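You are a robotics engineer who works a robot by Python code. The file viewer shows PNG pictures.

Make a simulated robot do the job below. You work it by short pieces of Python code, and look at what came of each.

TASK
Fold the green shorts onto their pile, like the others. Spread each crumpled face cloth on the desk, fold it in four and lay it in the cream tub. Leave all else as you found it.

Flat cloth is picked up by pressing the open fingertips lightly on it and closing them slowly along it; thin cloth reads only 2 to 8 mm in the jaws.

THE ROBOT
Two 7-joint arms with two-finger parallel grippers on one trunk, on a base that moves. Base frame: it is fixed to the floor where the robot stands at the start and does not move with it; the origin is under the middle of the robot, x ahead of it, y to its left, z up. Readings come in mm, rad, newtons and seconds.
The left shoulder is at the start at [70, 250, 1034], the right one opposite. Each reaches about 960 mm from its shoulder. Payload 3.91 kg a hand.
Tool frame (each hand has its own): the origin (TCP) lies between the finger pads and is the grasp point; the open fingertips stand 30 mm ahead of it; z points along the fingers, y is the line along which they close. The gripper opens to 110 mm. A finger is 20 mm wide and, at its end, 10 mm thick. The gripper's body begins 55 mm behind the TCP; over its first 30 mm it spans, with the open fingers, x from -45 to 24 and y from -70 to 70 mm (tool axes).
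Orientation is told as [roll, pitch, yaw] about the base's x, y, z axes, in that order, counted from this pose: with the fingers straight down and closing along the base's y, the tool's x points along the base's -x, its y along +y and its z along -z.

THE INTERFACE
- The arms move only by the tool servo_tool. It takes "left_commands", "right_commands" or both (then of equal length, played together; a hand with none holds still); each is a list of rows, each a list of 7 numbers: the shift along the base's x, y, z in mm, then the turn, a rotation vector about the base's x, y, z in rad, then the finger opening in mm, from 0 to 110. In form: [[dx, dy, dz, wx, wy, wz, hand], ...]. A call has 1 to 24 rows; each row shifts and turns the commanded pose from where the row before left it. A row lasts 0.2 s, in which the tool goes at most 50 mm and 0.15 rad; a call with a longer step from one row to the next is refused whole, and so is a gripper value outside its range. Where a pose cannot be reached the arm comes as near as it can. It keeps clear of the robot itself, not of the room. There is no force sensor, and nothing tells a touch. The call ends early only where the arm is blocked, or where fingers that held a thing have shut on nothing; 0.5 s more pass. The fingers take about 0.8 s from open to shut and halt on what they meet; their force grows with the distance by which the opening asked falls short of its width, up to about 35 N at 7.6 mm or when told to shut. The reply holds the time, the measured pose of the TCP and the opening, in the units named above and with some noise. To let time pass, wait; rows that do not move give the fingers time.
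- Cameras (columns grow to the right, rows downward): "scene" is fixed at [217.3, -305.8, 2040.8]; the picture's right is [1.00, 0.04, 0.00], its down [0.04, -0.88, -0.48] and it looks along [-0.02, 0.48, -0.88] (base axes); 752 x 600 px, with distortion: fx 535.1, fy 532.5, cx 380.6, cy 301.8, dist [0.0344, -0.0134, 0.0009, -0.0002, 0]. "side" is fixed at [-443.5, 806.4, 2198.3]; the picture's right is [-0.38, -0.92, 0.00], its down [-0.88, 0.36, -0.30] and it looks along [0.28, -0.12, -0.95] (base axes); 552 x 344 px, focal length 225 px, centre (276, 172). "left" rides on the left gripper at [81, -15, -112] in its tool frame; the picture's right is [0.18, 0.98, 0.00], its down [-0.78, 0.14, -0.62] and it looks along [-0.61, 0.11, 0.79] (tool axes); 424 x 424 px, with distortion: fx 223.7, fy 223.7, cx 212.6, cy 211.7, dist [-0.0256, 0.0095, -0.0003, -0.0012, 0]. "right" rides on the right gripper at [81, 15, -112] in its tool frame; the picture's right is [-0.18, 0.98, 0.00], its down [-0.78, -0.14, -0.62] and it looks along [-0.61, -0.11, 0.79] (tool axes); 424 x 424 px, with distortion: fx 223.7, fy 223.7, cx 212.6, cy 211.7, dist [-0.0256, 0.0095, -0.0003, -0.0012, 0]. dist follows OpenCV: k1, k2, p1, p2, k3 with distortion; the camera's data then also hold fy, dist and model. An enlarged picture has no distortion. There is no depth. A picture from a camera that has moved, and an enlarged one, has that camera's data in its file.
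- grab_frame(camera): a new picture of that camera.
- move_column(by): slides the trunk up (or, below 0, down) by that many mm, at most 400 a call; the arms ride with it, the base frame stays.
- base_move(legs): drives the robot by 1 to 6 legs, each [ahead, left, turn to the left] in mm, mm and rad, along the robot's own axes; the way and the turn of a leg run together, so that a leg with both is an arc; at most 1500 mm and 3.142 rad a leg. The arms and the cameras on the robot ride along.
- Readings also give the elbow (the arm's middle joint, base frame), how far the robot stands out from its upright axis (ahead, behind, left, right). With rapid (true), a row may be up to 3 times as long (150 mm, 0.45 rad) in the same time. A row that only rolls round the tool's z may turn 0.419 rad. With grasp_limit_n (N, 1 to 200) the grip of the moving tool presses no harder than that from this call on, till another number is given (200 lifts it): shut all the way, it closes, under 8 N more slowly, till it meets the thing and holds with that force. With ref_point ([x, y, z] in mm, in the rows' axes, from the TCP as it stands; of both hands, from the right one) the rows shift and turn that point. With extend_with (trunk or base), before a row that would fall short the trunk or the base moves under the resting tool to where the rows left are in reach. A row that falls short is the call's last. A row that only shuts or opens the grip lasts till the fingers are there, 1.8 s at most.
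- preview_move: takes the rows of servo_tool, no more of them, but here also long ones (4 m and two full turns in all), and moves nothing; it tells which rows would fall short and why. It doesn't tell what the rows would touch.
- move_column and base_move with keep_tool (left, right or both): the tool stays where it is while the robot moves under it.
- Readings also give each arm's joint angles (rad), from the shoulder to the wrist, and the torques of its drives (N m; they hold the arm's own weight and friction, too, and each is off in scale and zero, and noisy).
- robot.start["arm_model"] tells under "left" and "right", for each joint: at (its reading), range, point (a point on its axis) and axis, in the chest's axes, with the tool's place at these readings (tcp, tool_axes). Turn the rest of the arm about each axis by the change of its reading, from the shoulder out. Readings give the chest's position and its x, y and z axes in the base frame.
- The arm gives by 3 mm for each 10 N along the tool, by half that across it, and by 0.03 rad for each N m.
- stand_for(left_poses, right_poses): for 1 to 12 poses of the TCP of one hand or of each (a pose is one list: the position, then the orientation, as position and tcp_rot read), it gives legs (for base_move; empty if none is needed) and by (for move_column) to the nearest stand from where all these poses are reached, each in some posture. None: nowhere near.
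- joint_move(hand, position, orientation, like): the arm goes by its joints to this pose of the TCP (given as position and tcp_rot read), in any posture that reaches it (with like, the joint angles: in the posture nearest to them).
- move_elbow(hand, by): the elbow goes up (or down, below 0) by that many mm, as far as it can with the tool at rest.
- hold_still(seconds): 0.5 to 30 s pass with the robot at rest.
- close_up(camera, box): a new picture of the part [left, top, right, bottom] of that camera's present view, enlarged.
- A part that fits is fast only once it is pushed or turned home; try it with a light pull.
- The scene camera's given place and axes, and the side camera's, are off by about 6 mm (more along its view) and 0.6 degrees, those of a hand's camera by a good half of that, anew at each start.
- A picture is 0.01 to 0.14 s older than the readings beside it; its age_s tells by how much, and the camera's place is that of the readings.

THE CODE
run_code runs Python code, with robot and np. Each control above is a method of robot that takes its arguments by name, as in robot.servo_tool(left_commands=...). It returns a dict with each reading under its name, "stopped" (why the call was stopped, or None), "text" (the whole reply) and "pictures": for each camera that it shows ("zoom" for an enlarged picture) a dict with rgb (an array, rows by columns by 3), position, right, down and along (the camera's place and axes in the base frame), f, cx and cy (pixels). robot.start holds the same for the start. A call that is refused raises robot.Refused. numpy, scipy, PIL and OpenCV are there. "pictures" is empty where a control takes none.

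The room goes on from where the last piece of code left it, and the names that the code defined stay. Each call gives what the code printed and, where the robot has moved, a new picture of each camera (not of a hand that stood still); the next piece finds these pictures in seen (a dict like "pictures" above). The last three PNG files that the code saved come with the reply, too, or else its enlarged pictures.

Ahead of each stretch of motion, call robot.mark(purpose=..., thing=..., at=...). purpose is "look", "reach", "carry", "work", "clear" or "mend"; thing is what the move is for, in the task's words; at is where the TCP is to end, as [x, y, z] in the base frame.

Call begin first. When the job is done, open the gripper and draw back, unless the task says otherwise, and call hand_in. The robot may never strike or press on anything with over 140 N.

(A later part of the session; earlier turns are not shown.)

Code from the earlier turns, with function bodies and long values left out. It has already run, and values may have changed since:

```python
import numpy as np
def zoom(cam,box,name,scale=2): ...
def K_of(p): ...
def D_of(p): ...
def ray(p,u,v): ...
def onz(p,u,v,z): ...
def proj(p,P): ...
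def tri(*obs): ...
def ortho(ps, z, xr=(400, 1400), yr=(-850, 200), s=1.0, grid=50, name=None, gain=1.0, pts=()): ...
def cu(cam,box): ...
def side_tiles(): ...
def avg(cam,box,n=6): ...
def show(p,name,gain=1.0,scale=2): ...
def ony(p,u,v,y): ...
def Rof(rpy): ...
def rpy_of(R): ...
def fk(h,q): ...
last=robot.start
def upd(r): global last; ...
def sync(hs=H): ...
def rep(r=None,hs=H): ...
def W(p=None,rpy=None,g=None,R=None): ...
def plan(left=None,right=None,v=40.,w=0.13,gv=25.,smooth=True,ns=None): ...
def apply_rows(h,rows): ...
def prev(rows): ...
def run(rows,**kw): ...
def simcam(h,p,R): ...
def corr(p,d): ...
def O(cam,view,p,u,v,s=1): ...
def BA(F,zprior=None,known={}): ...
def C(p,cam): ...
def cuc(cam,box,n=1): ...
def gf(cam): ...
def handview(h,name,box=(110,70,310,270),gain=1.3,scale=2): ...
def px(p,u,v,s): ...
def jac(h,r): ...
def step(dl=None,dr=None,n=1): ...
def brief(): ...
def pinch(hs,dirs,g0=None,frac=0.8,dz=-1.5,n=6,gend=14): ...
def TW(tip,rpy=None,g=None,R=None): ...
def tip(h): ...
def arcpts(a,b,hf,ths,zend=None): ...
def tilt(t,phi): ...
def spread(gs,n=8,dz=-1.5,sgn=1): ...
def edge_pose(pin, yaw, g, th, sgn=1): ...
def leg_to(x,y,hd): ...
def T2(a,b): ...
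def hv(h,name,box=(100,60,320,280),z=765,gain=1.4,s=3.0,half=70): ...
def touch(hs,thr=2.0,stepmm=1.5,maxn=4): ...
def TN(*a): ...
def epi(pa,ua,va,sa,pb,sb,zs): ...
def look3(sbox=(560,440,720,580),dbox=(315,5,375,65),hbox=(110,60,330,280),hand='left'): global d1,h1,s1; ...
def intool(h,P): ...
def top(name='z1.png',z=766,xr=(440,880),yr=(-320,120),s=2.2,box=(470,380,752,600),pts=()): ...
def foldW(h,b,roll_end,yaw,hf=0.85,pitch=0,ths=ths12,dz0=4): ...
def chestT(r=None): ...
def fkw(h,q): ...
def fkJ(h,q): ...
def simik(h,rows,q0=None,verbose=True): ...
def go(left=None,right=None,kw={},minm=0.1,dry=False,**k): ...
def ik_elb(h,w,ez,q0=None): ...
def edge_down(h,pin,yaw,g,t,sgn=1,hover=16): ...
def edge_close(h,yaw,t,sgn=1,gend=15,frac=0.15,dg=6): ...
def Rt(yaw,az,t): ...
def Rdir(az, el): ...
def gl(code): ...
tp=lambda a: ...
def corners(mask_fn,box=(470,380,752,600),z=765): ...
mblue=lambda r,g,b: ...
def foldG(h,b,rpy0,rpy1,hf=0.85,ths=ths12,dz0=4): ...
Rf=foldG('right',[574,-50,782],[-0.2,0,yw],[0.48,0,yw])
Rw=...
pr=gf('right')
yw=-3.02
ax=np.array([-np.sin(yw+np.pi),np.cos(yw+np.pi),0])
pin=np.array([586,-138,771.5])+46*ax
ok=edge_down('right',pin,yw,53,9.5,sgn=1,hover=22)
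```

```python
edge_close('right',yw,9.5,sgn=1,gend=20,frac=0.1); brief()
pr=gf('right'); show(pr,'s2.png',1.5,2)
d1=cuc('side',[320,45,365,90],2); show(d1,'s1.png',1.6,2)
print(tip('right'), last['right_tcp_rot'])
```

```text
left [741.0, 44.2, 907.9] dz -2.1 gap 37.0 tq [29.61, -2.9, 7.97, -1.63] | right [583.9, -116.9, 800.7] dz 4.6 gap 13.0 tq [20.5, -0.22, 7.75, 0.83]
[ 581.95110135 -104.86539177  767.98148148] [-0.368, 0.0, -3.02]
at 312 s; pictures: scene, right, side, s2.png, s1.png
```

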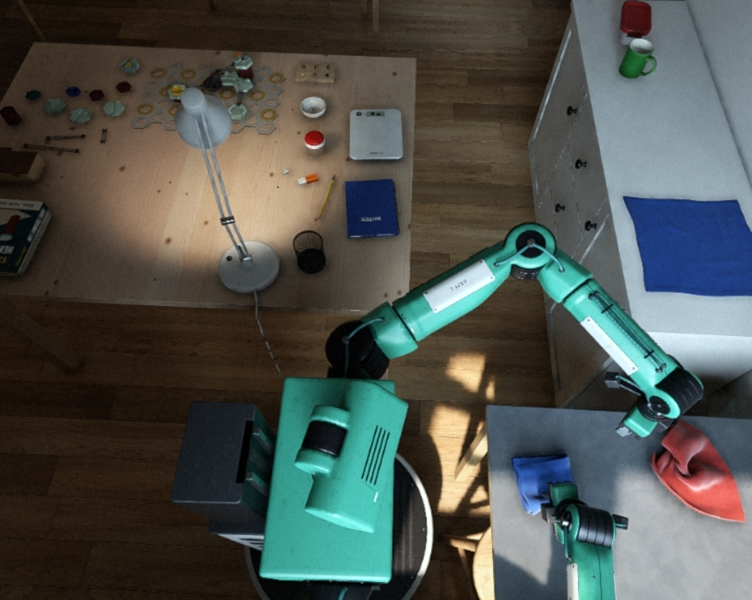

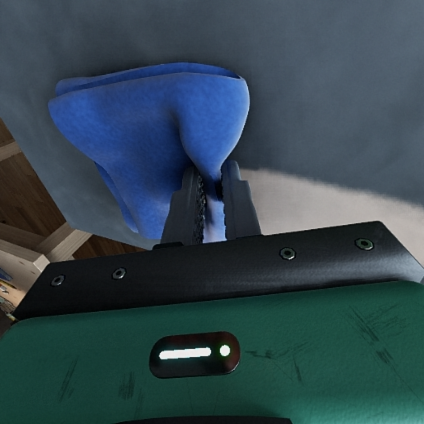

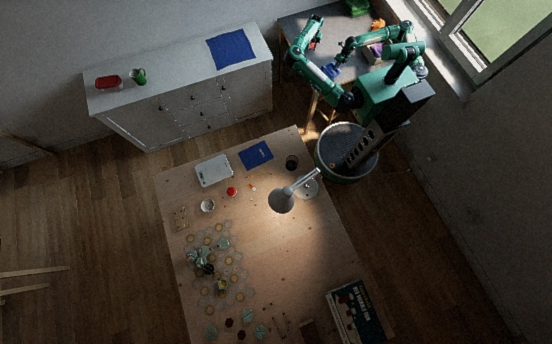

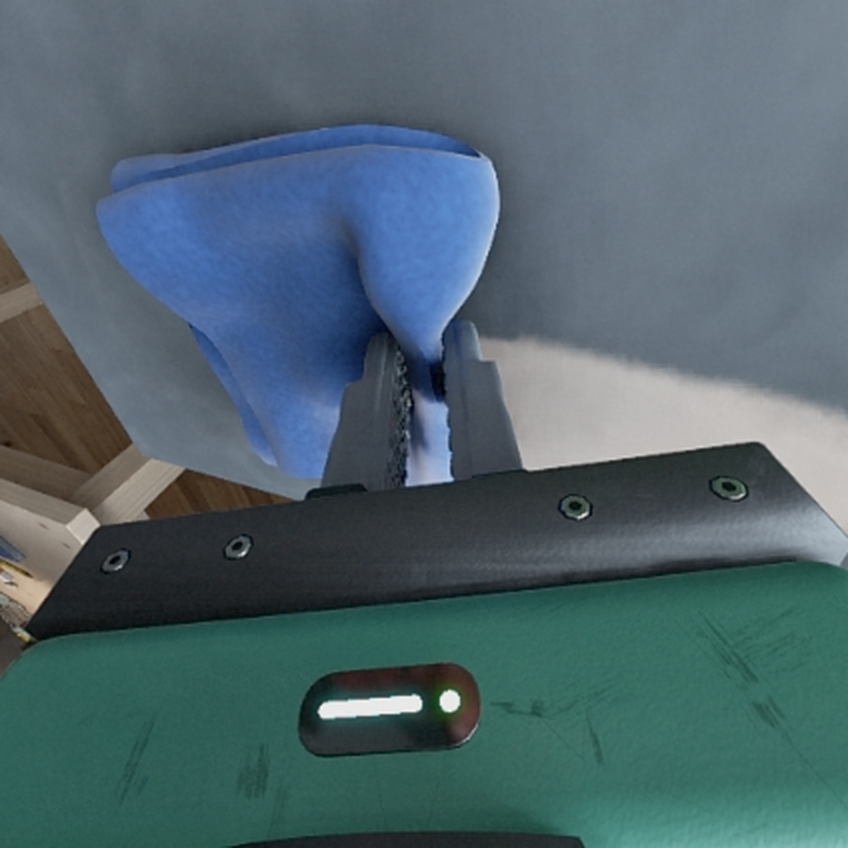

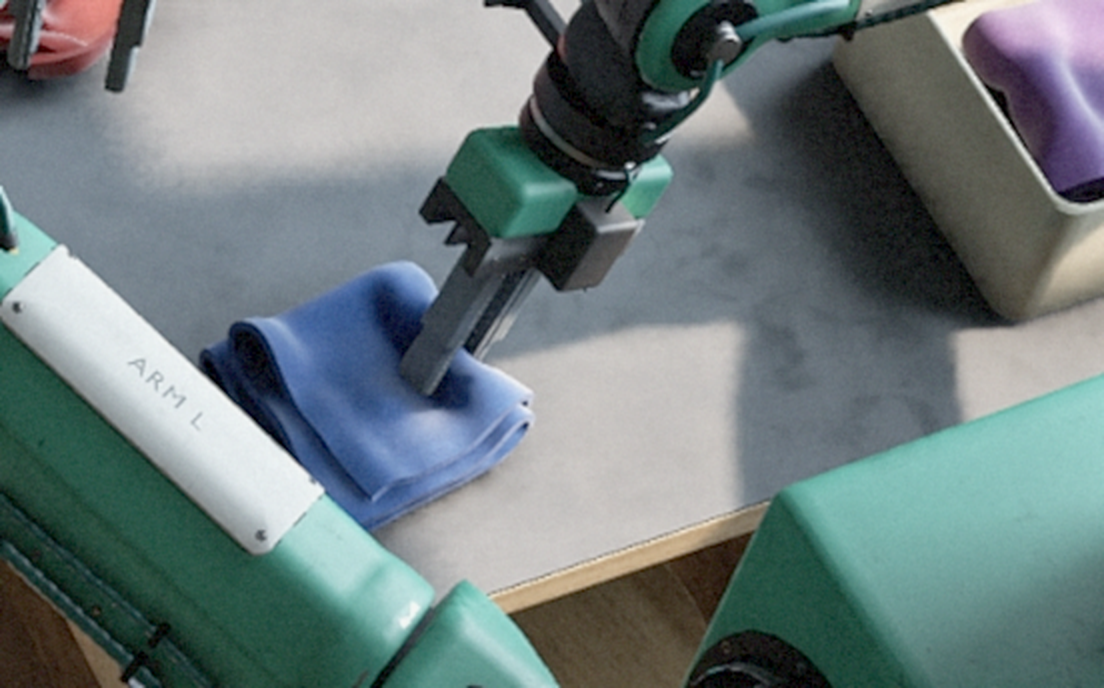

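```python
robot.mark(purpose="carry",thing="blue face cloth",at=[612,-548,825])
ok=go(right=[TW([583,-108,810],[-0.36,0,yw]),TW([592,-170,880],[-0.33,0,-3.07]),TW([606,-330,920],[-0.3,0,-3.13])],v=[18,30,35]); rep()
pr=gf('right'); show(pr,'s2.png',1.5,2)
d1=cuc('side',[345,20,400,70],2); show(d1,'s1.png',1.8,2)
```

```text
left [741.0, 43.5, 907.8] [0.007, 0.002, -0.698] gap 37.0 cmd [740.  45. 910.] elb [486.1, 313.0, 1140.1] 
    q [1.892, 0.541, -1.892, 1.487, 1.848, -1.449, 0.18] tq [29.64, -2.34, 8.35, -1.16, -0.17, 0.03, -0.06]
right [605.5, -338.4, 949.7] [-0.3, 0.001, -3.133] gap 12.0 cmd [ 606.1 -338.9  948.7] elb [394.1, -696.9, 1078.9] 
    q [1.751, 0.972, -1.524, 1.976, -1.248, 1.45, 1.016] tq [19.87, -1.71, 10.32, -1.03, -0.07, -0.2, 0.05]
base [78.6, -130.1, 0.008] chest [86.1, -129.9, 1034.7] t 315.8
at 318 s; pictures: scene, right, side, s2.png, s1.png
```

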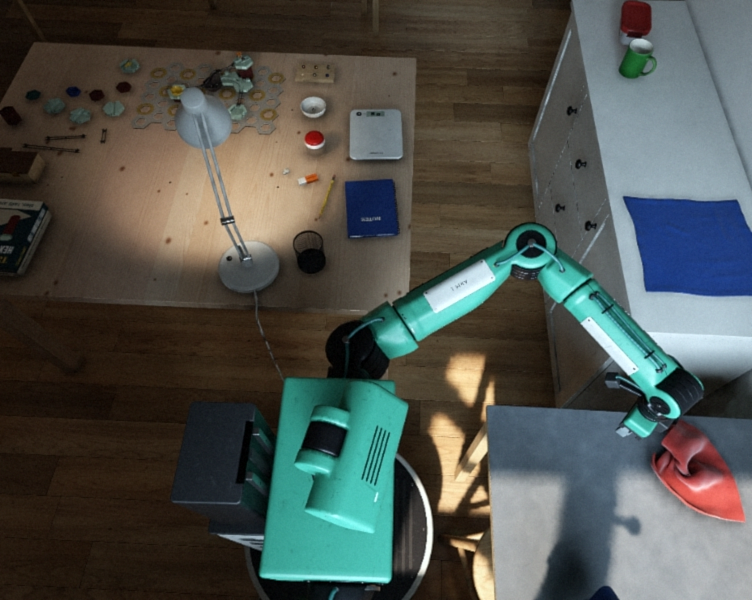

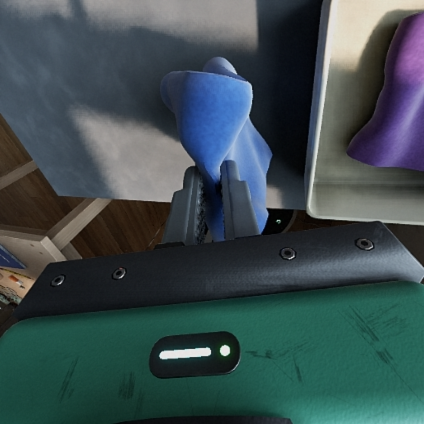

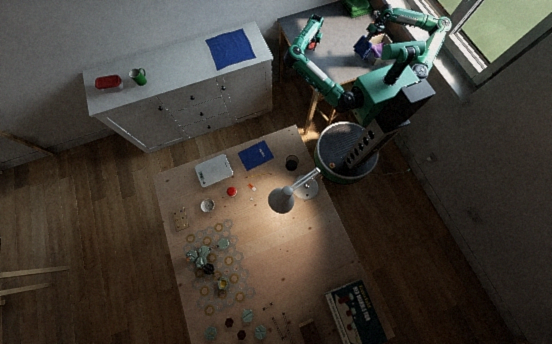

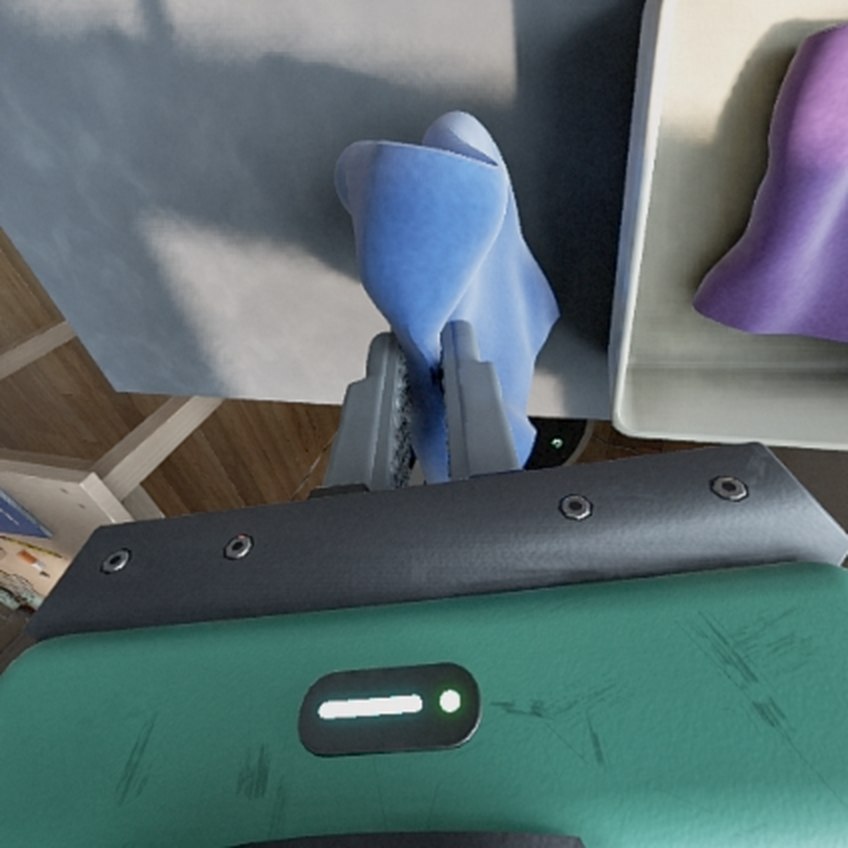

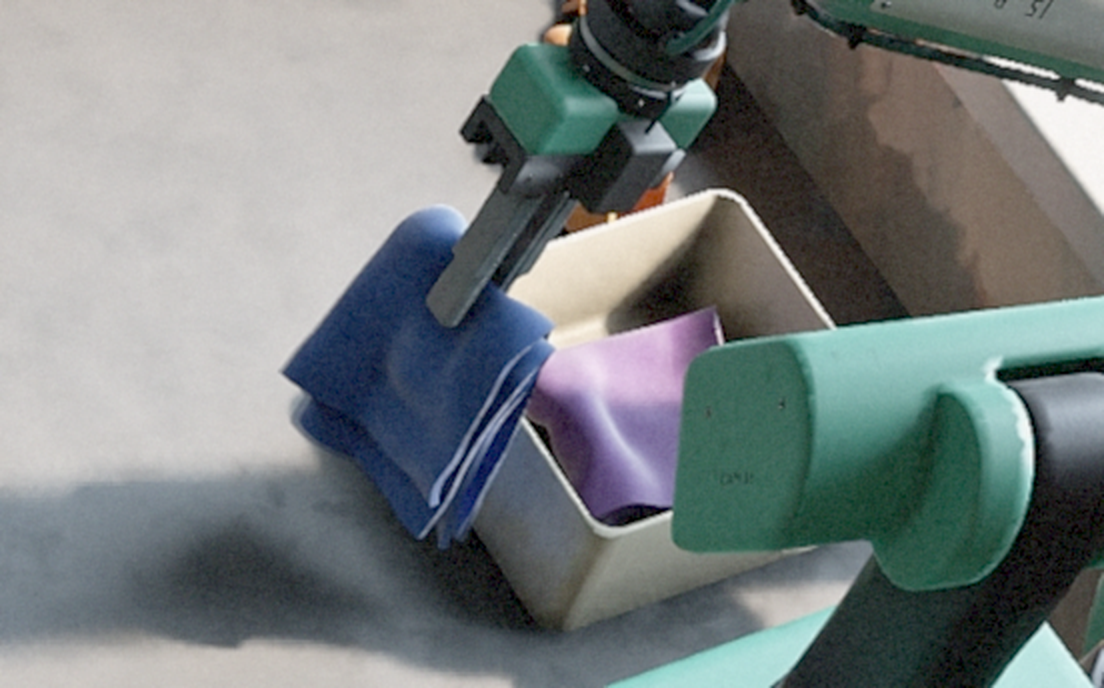

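```python
ok=go(right=[TW([610,-425,908],[-0.3,0,-3.14]),TW([612,-478,878],[-0.27,0,-3.14]),TW([612,-518,838],[-0.22,0,-3.14]),TW([612,-538,812],[-0.19,0,-3.14]),TW([612,-542,800],[-0.17,0,-3.14])],v=[28,22,20,16,12]); rep()
pr=gf('right'); show(pr,'s2.png',1.7,2)
ortho([pr],790,xr=(490,730),yr=(-620,-380),s=3.3,grid=20,name='s3.png',gain=1.6)
d1=cuc('side',[365,20,405,65],2); show(d1,'s1.png',1.8,2)
```

```text
left [740.9, 42.9, 908.0] [0.009, 0.002, -0.698] gap 37.0 cmd [740.  45. 910.] elb [486.1, 313.0, 1140.1] 
    q [1.892, 0.541, -1.892, 1.485, 1.848, -1.449, 0.18] tq [29.68, -2.76, 7.66, -1.14, -0.21, 0.0, 0.0]
right [611.4, -547.6, 830.9] [-0.178, -0.003, -3.14] gap 12.0 cmd [ 612.  -547.1  829.6] elb [282.9, -758.0, 1034.1] 
    q [1.571, 1.299, -1.607, 1.845, -1.429, 1.443, 0.539] tq [14.72, -0.12, 9.92, 1.08, -0.27, 0.06, 0.0]
base [78.6, -130.1, 0.008] chest [85.7, -130.6, 1034.5] t 321.7
at 322 s; pictures: scene, right, side, s2.png, s3.png, s1.png
```

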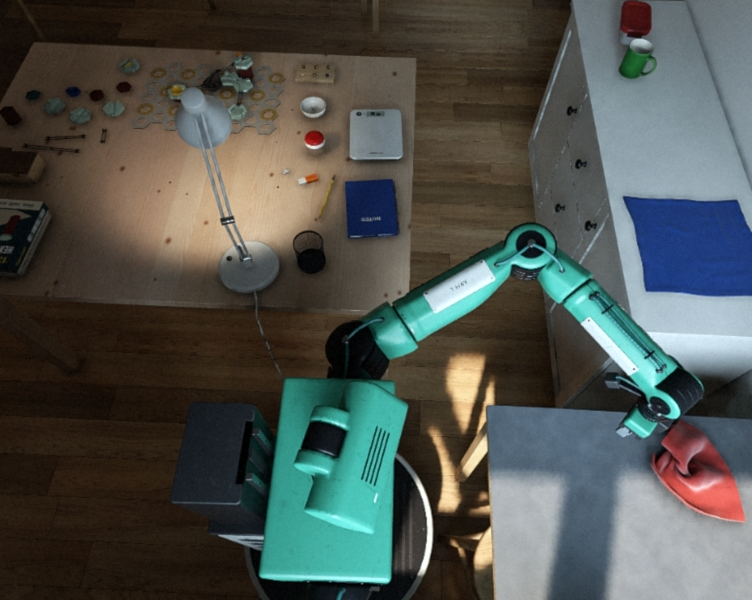

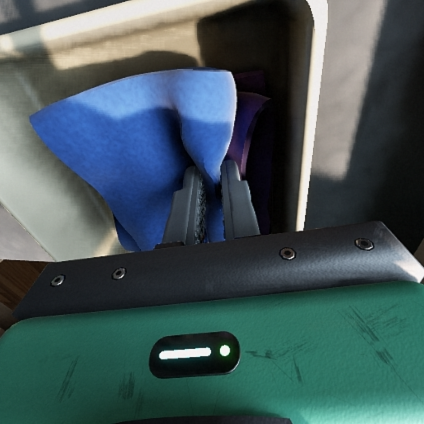

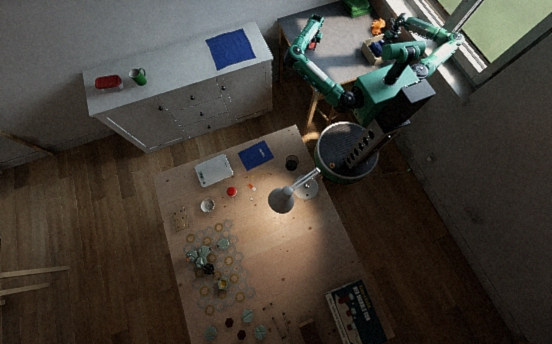

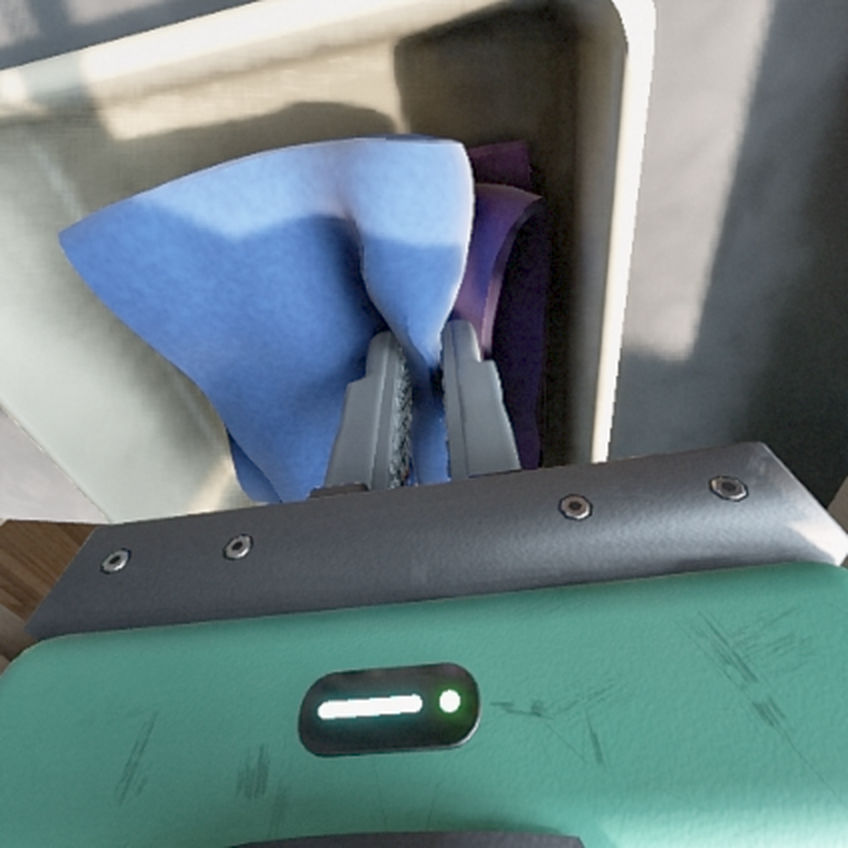

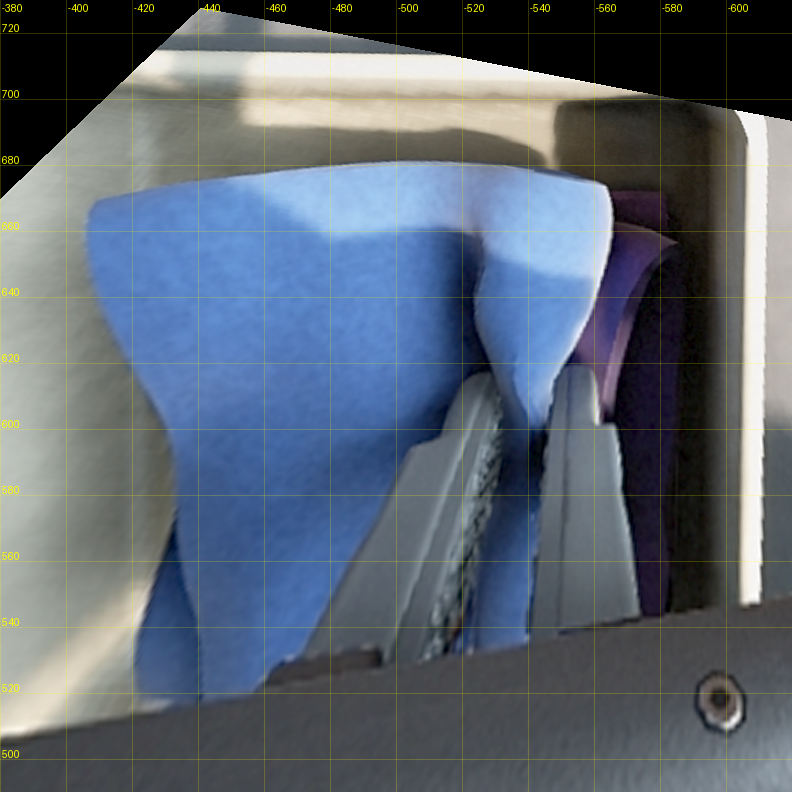

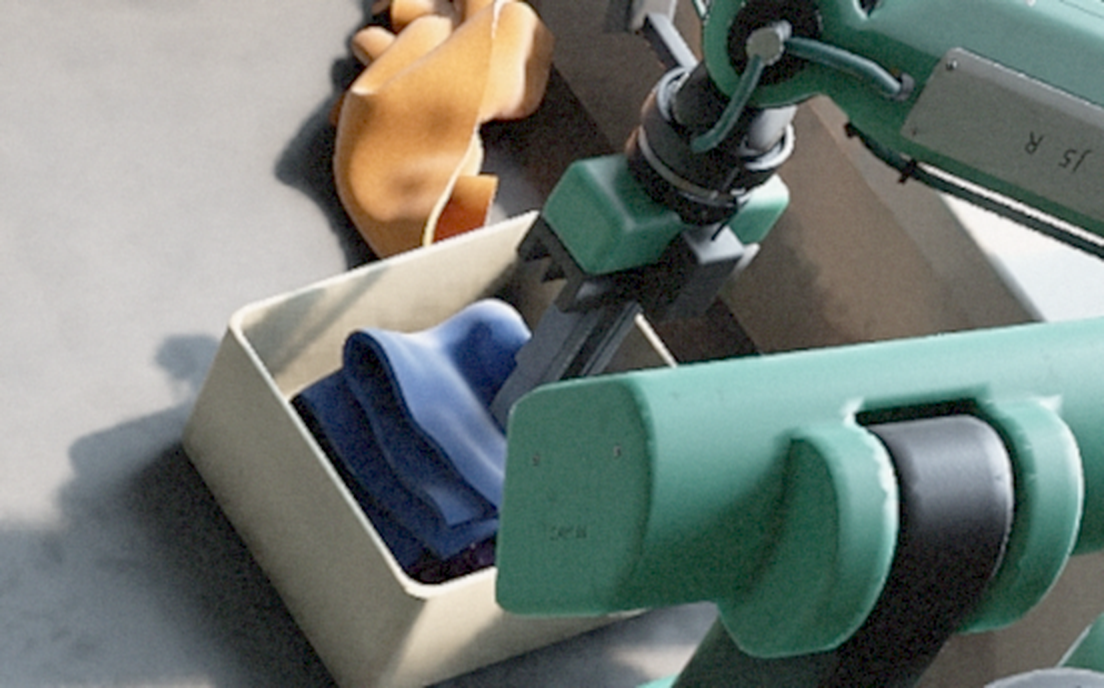

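```python
robot.mark(purpose="clear",thing="blue face cloth",at=[625,-500,915])
ok=go(right=[TW([612,-542,799],[-0.1,0,-3.14],26),TW([612,-541,803],[-0.04,0,-3.14],40),TW([613,-538,835],[0,0,-3.14],40),TW([622,-500,885],[0,0,-3.14],38)],v=[12,12,20,30],gv=8); brief()
pr=gf('right'); show(pr,'s2.png',1.7,2)
ortho([pr],798,xr=(490,730),yr=(-620,-380),s=3.3,grid=20,name='s3.png',gain=1.6)
d1=cuc('side',[365,20,405,65],2); show(d1,'s1.png',1.8,2)
```

```text
left [740.9, 43.1, 907.8] dz -2.2 gap 37.0 tq [30.28, -2.45, 8.38, -0.9] | right [620.8, -500.1, 916.3] dz 1.3 gap 37.2 tq [17.42, -2.87, 10.5, -0.39]
at 325 s; pictures: scene, right, side, s2.png, s3.png, s1.png
```

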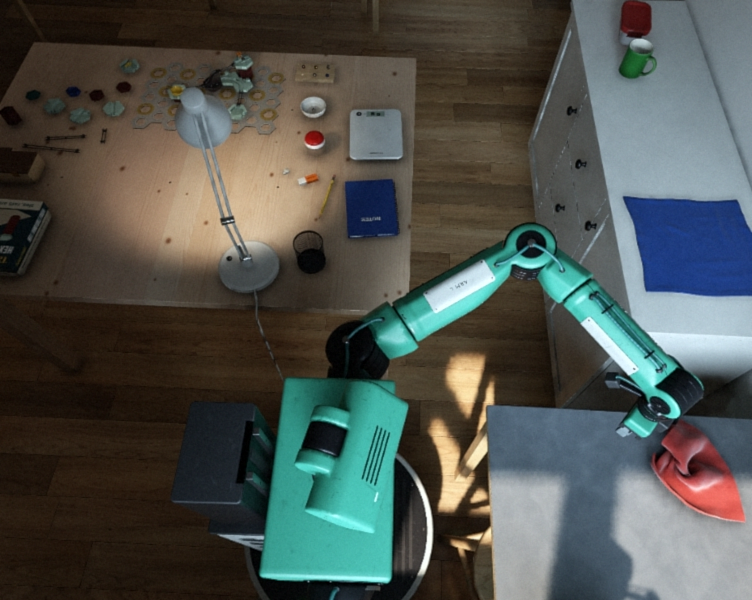

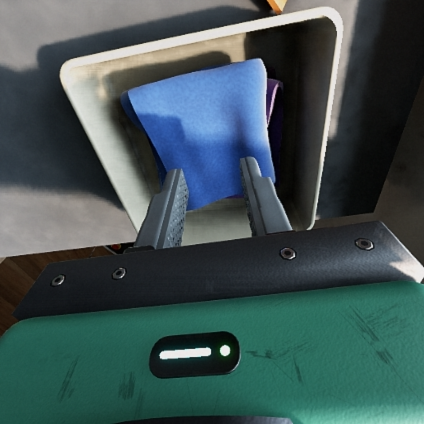

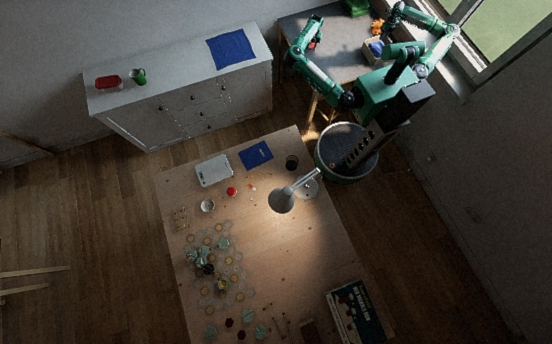

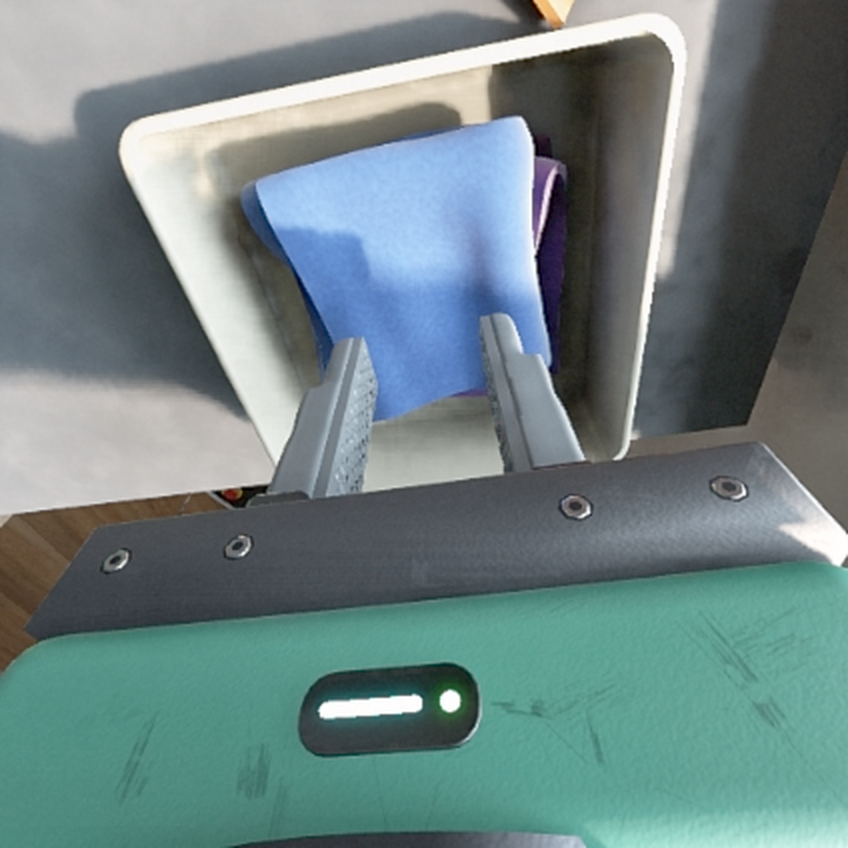

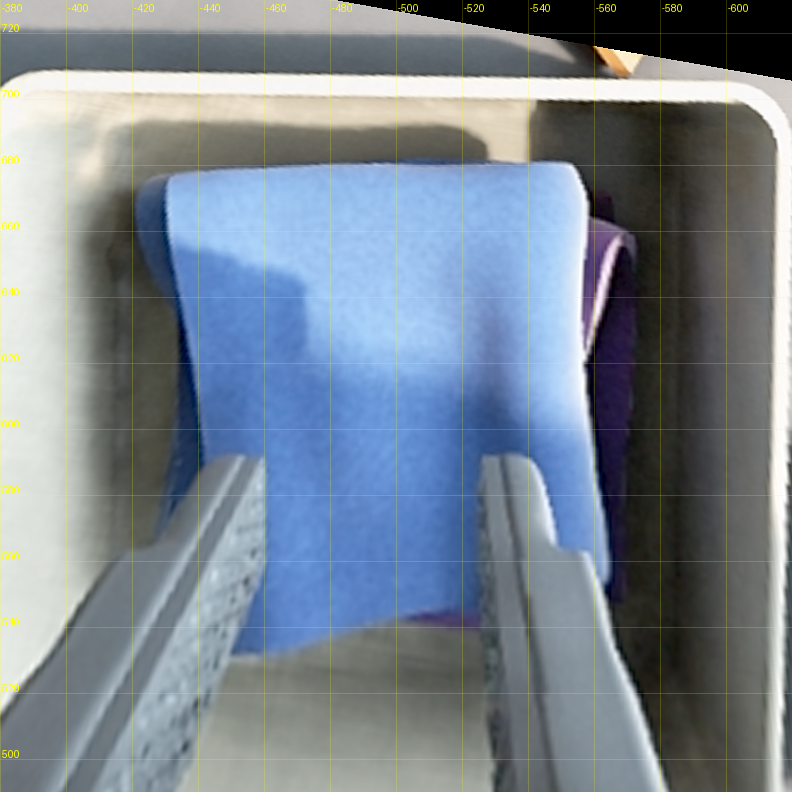

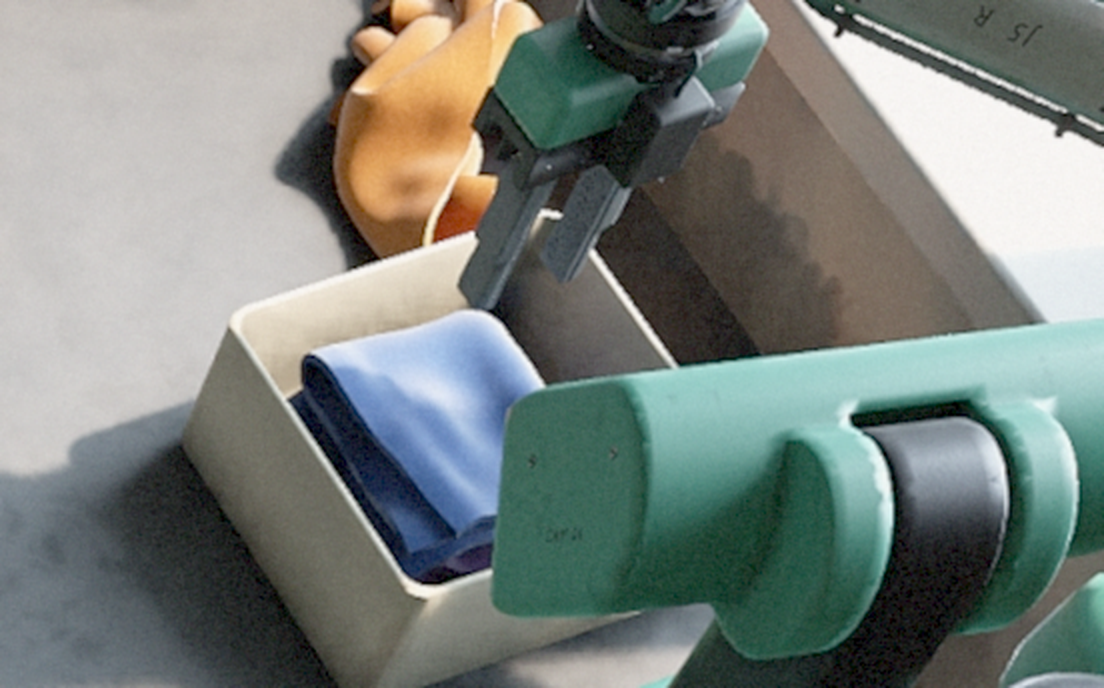

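```python
print(TN((d1,307,355,2),(pr,257,183,2)),TN((d1,485,312,2),(pr,520,122,2)))
s1=cuc('scene',[640,410,752,530],3); show(s1,'s1.png',1.5,1.6)
d2=cuc('side',[292,25,328,55],3); show(d2,'s2.png',1.6,2)
pl=cuc('left',[160,170,320,270],2); show(pl,'s3.png',1.8,2)
```

```text
(array([ 677.5, -438.5,  815.3]), [0.4, 0.4]) (array([ 678.7, -552.2,  801.1]), [0.1, 0.1])
at 325 s; pictures: s1.png, s2.png, s3.png
```

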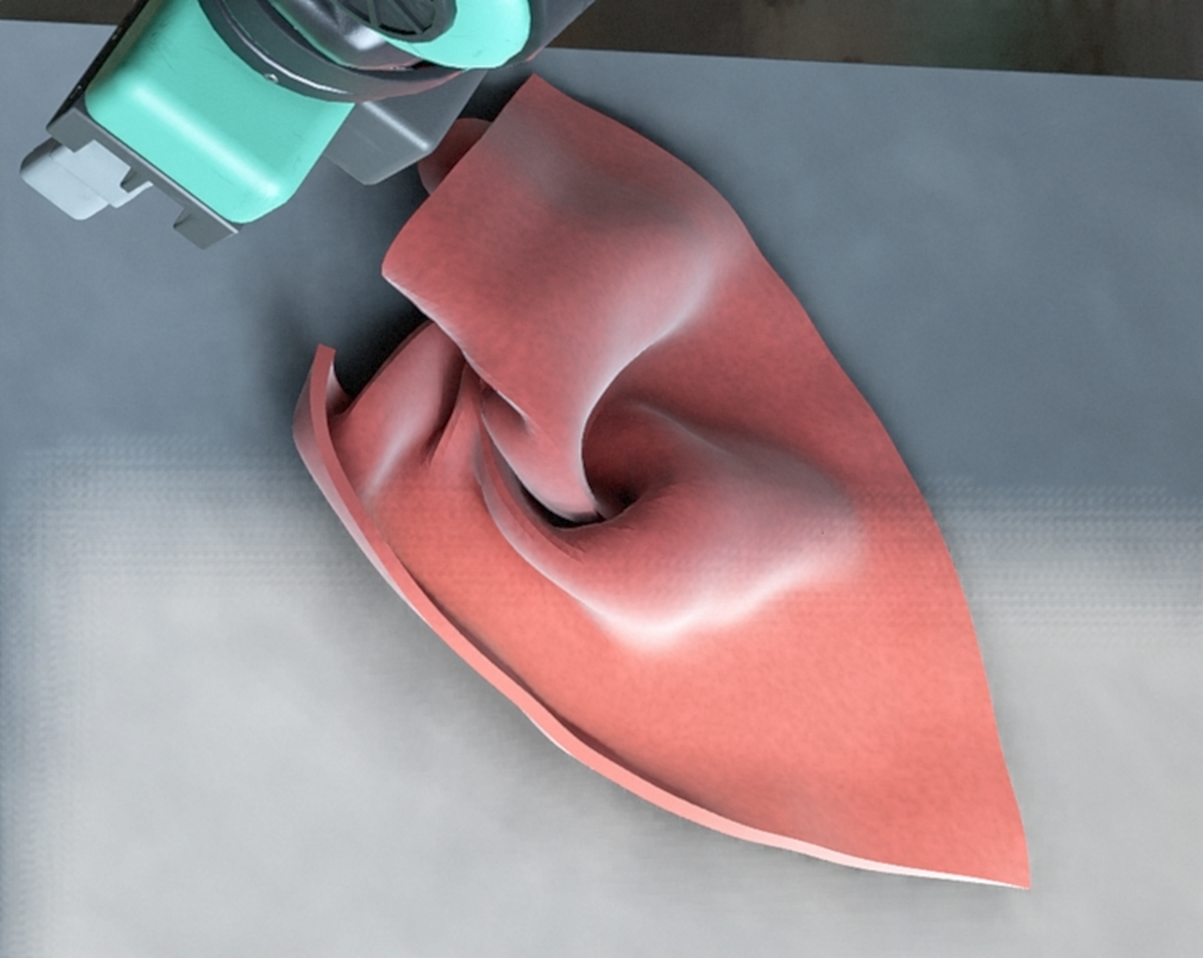

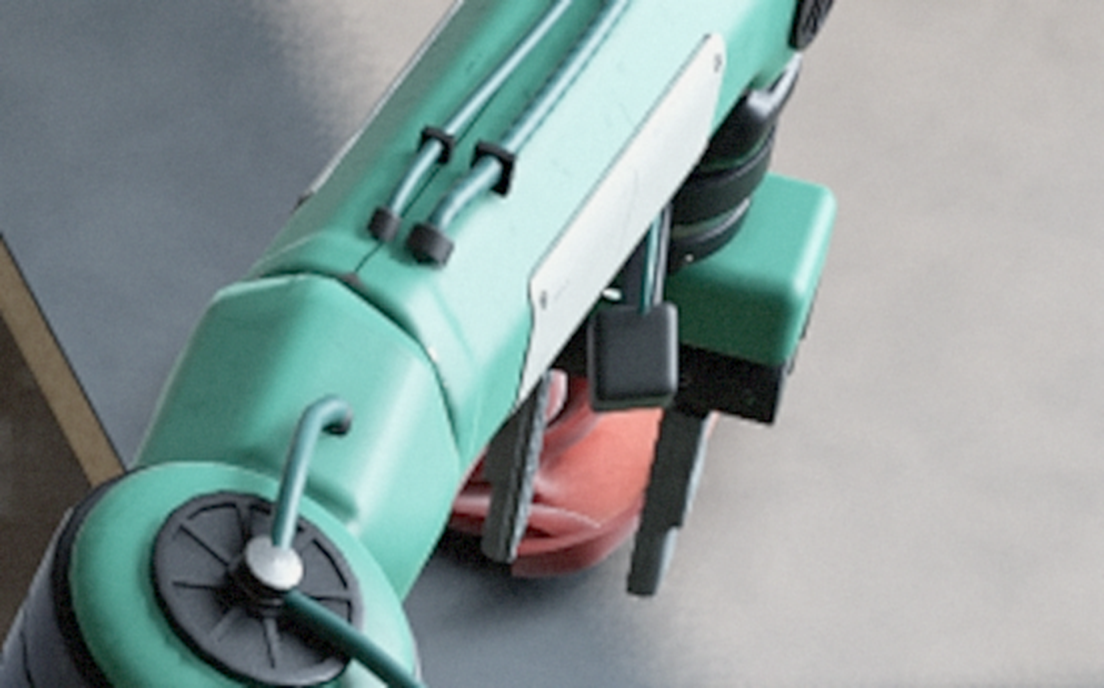

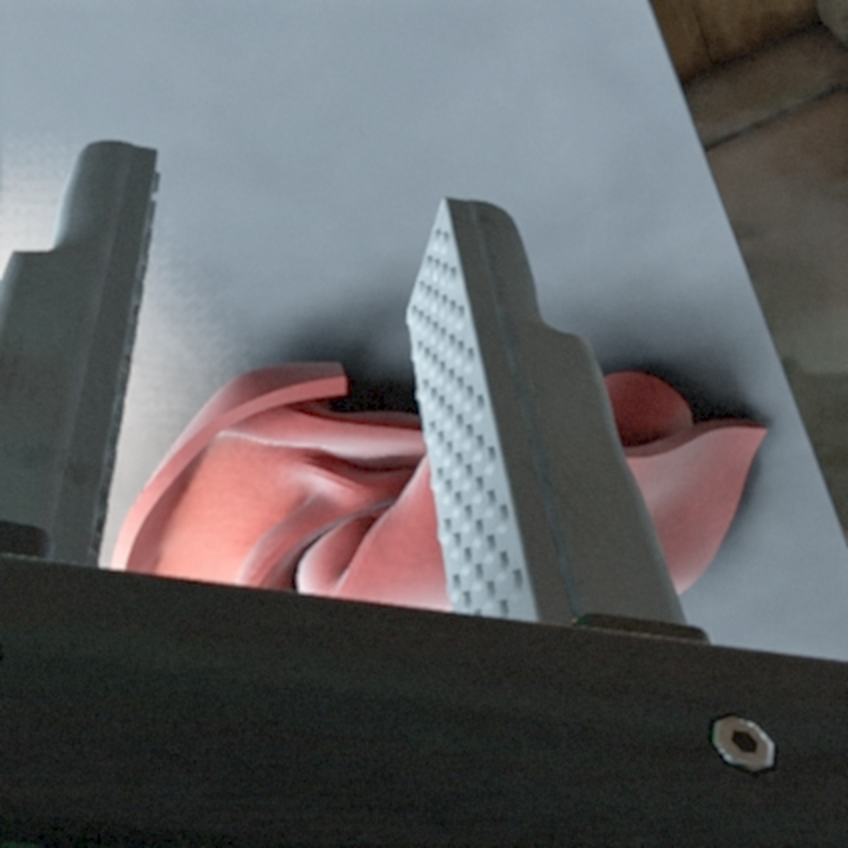

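```python
P2=TN((s1,326,347,1.6),(pl,346,385,2)); print('R2',P2)
print('edge',epi(s1,325,440,1.6,pl,2,[810,800,790,780]))
print('bend',epi(s1,384,270,1.6,pl,2,[830,815,800,790]))
print('R3',TN((s1,534,74,1.6),(pl,767,430,2)))
for uv in((1030,887),(900,872),(750,832),(600,765)): print(uv,[onz(s1,*px(s1,*uv,1.6),z).round(1).tolist() for z in (765,775,785)])
for yaw,sg in((0.0,-1),(-3.14,1)):
  for t in (0.5,0.6,0.7):
    Ws=[TW([760,-360,890],[0,0.2*sg,(yaw-3.14)/2]),TW([960,-150,830],[0,t*sg,yaw+0.03]),TW([998,-117,768],[0,t*sg,yaw+0.03])]
    rows=plan(right=Ws); mg,E,Q=simik('right',rows['right'],verbose=False)
    print(yaw,t,np.round(np.min(np.atleast_2d(mg),0),2),E[-1].round(),E[:,2].min().round(),np.round(Q[-1],2),prev(rows)[:40])
```

```text
R2 (array([832.5,   9.5, 787.4]), [1.0, 1.0])
edge [(810, [815.0, -22.0, 810.0], [193.0, 443.0]), (800, [820.0, -20.0, 800.0], [213.0, 426.0]), (790, [825.0, -18.0, 790.0], [232.0, 409.0]), (780, [830.0, -16.0, 780.0], [250.0, 394.0])]
bend [(830, [831.0, 21.0, 830.0], [395.0, 477.0]), (815, [839.0, 25.0, 815.0], [419.0, 447.0]), (800, [846.0, 29.0, 800.0], [441.0, 421.0]), (790, [851.0, 31.0, 790.0], [455.0, 405.0])]
R3 (array([919.5,  98.5, 769.3]), [0.4, 0.4])
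(1030, 887) [[1007.6, -126.1, 765.0], [1001.4, -127.4, 775.0], [995.2, -128.8, 785.0]]
(900, 872) [[972.7, -123.6, 765.0], [966.8, -125.0, 775.0], [960.8, -126.4, 785.0]]
(750, 832) [[933.7, -114.9, 765.0], [928.1, -116.3, 775.0], [922.5, -117.8, 785.0]]
(600, 765) [[896.1, -98.8, 765.0], [890.7, -100.4, 775.0], [885.4, -102.0, 785.0]]
0.0 0.5 [1.24 0.3  0.78 0.42 1.02 0.23 0.47] [ 522. -226.  991.] 991.0 [ 1.51 -0.02 -1.79  0.65 -1.76  1.03 -2.38] right hand would fall short: row 14 (row
0.0 0.6 [1.24 0.19 0.85 0.21 0.94 0.23 0.42] [ 538. -271.  992.] 992.0 [ 1.47 -0.22 -1.66  0.25 -1.84  0.92 -2.58] every row is in reach
0.0 0.7 [1.24 0.31 0.81 0.49 0.84 0.23 0.68] [ 548. -319.  994.] 994.0 [ 1.48 -0.09 -1.74  0.52 -1.97  0.86 -2.33] every row is in reach
-3.14 0.5 [ 1.24 -0.01  0.94 -0.21  1.01  0.36  2.13] [ 460. -122.  996.] 996.0 [ 1.46 -0.41 -1.57 -0.17 -1.73  1.    0.26] right hand would fall short: row 15 (row
-3.14 0.6 [1.24 0.19 0.92 0.21 0.9  0.36 2.11] [ 537. -271.  990.] 990.0 [ 1.46 -0.22 -1.6   0.25 -1.9   0.93  0.56] every row is in reach
-3.14 0.7 [1.24 0.31 0.9  0.49 0.78 0.36 2.03] [ 548. -320.  987.] 987.0 [ 1.46 -0.09 -1.66  0.52 -2.05  0.89  0.8 ] every row is in reach
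at 325 s; pictures: scene, side
```

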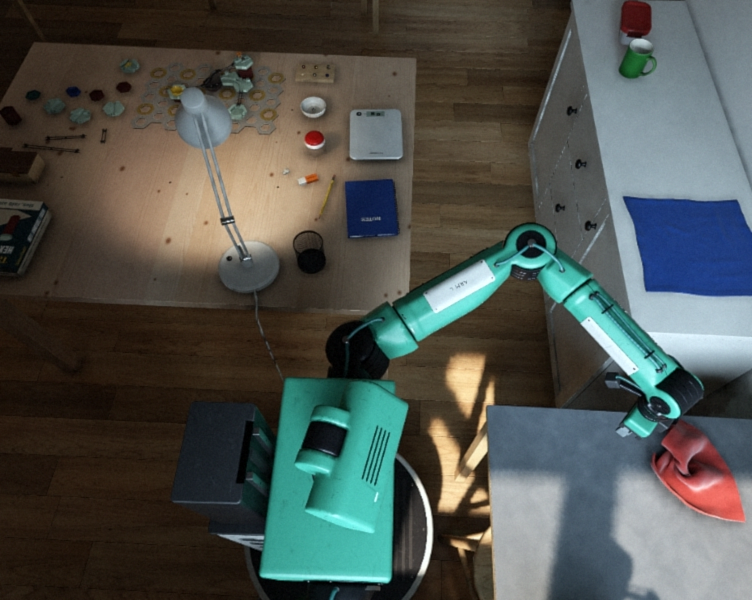

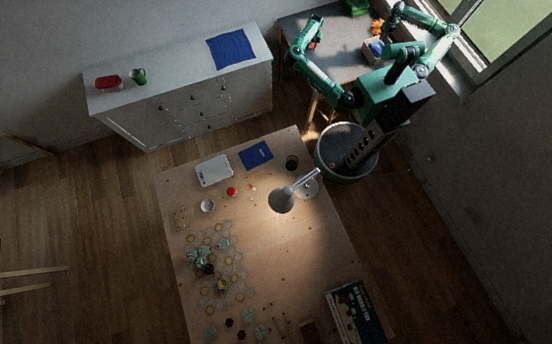

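```python
robot.mark(purpose="reach",thing="red face cloth",at=[978,-120,791])
Rw=[TW([730,-400,900],[0,0.0,-2.1],36),TW([860,-270,880],[0,-0.3,-1.05],34),TW([965,-170,830],[0,-0.62,-0.15],34),TW([997,-121,792],[0,-0.7,0],34)]
RL=Rof([0,-0.2,-1.87])
Lw=[None,TW([775,30,862],[0,-0.07,-1.1],32),TW([812,8,835],[0,-0.15,-1.6],26),TW([828,-5,808],R=RL,g=24)]
go(left=Lw+[TW([828,-7,773],R=RL,g=24)],right=Rw+[TW([997,-121,769],[0,-0.7,0],34)],w=0.145,dry=True)
ok=go(left=Lw,right=Rw,w=0.145); rep()
if ok:
    pr=hv('right','R',z=767,gain=1.5)
    pl=handview('left','s1.png',box=(110,50,330,270),gain=1.6)
```

```text
sim left: margins [1.08 0.74 0.68 0.95 0.97 0.55 1.74] q_end [ 1.59  0.34 -1.75  0.99  1.87 -1.37 -1.27] elbow_end [ 534.  237. 1036.] min y 237 min z 1036
 sim right: margins [1.24 0.31 0.8  0.5  0.89 0.29 0.72] q_end [ 1.49 -0.09 -1.77  0.54 -1.97  0.88 -2.28] elbow_end [ 549. -321.  997.] min y -725 min z 997
NOT RUN: every row is in reach 
left [830.6, 0.4, 835.2] [0.003, -0.204, -1.868] gap 24.0 cmd [8.298e+02 7.000e-01 8.374e+02] elb [530.0, 245.0, 1057.0] 
    q [1.639, 0.356, -1.742, 1.026, 1.892, -1.401, -1.241] tq [33.85, -1.07, 7.04, -0.35, -0.07, 0.09, -0.08]
right [977.4, -121.5, 814.9] [-0.005, -0.703, 0.002] gap 34.0 cmd [ 977.7 -121.   814.9] elb [551.0, -335.1, 1016.0] 
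    q [1.536, -0.054, -1.78, 0.623, -1.965, 0.911, -2.239] tq [31.56, -0.34, 6.26, -0.82, -0.59, -0.46, -0.09]
base [78.6, -130.1, 0.008] chest [87.4, -128.8, 1033.8] t 331.4
at 331 s; pictures: scene, right, left, side, Ra.png, Rb.png, s1.png
```

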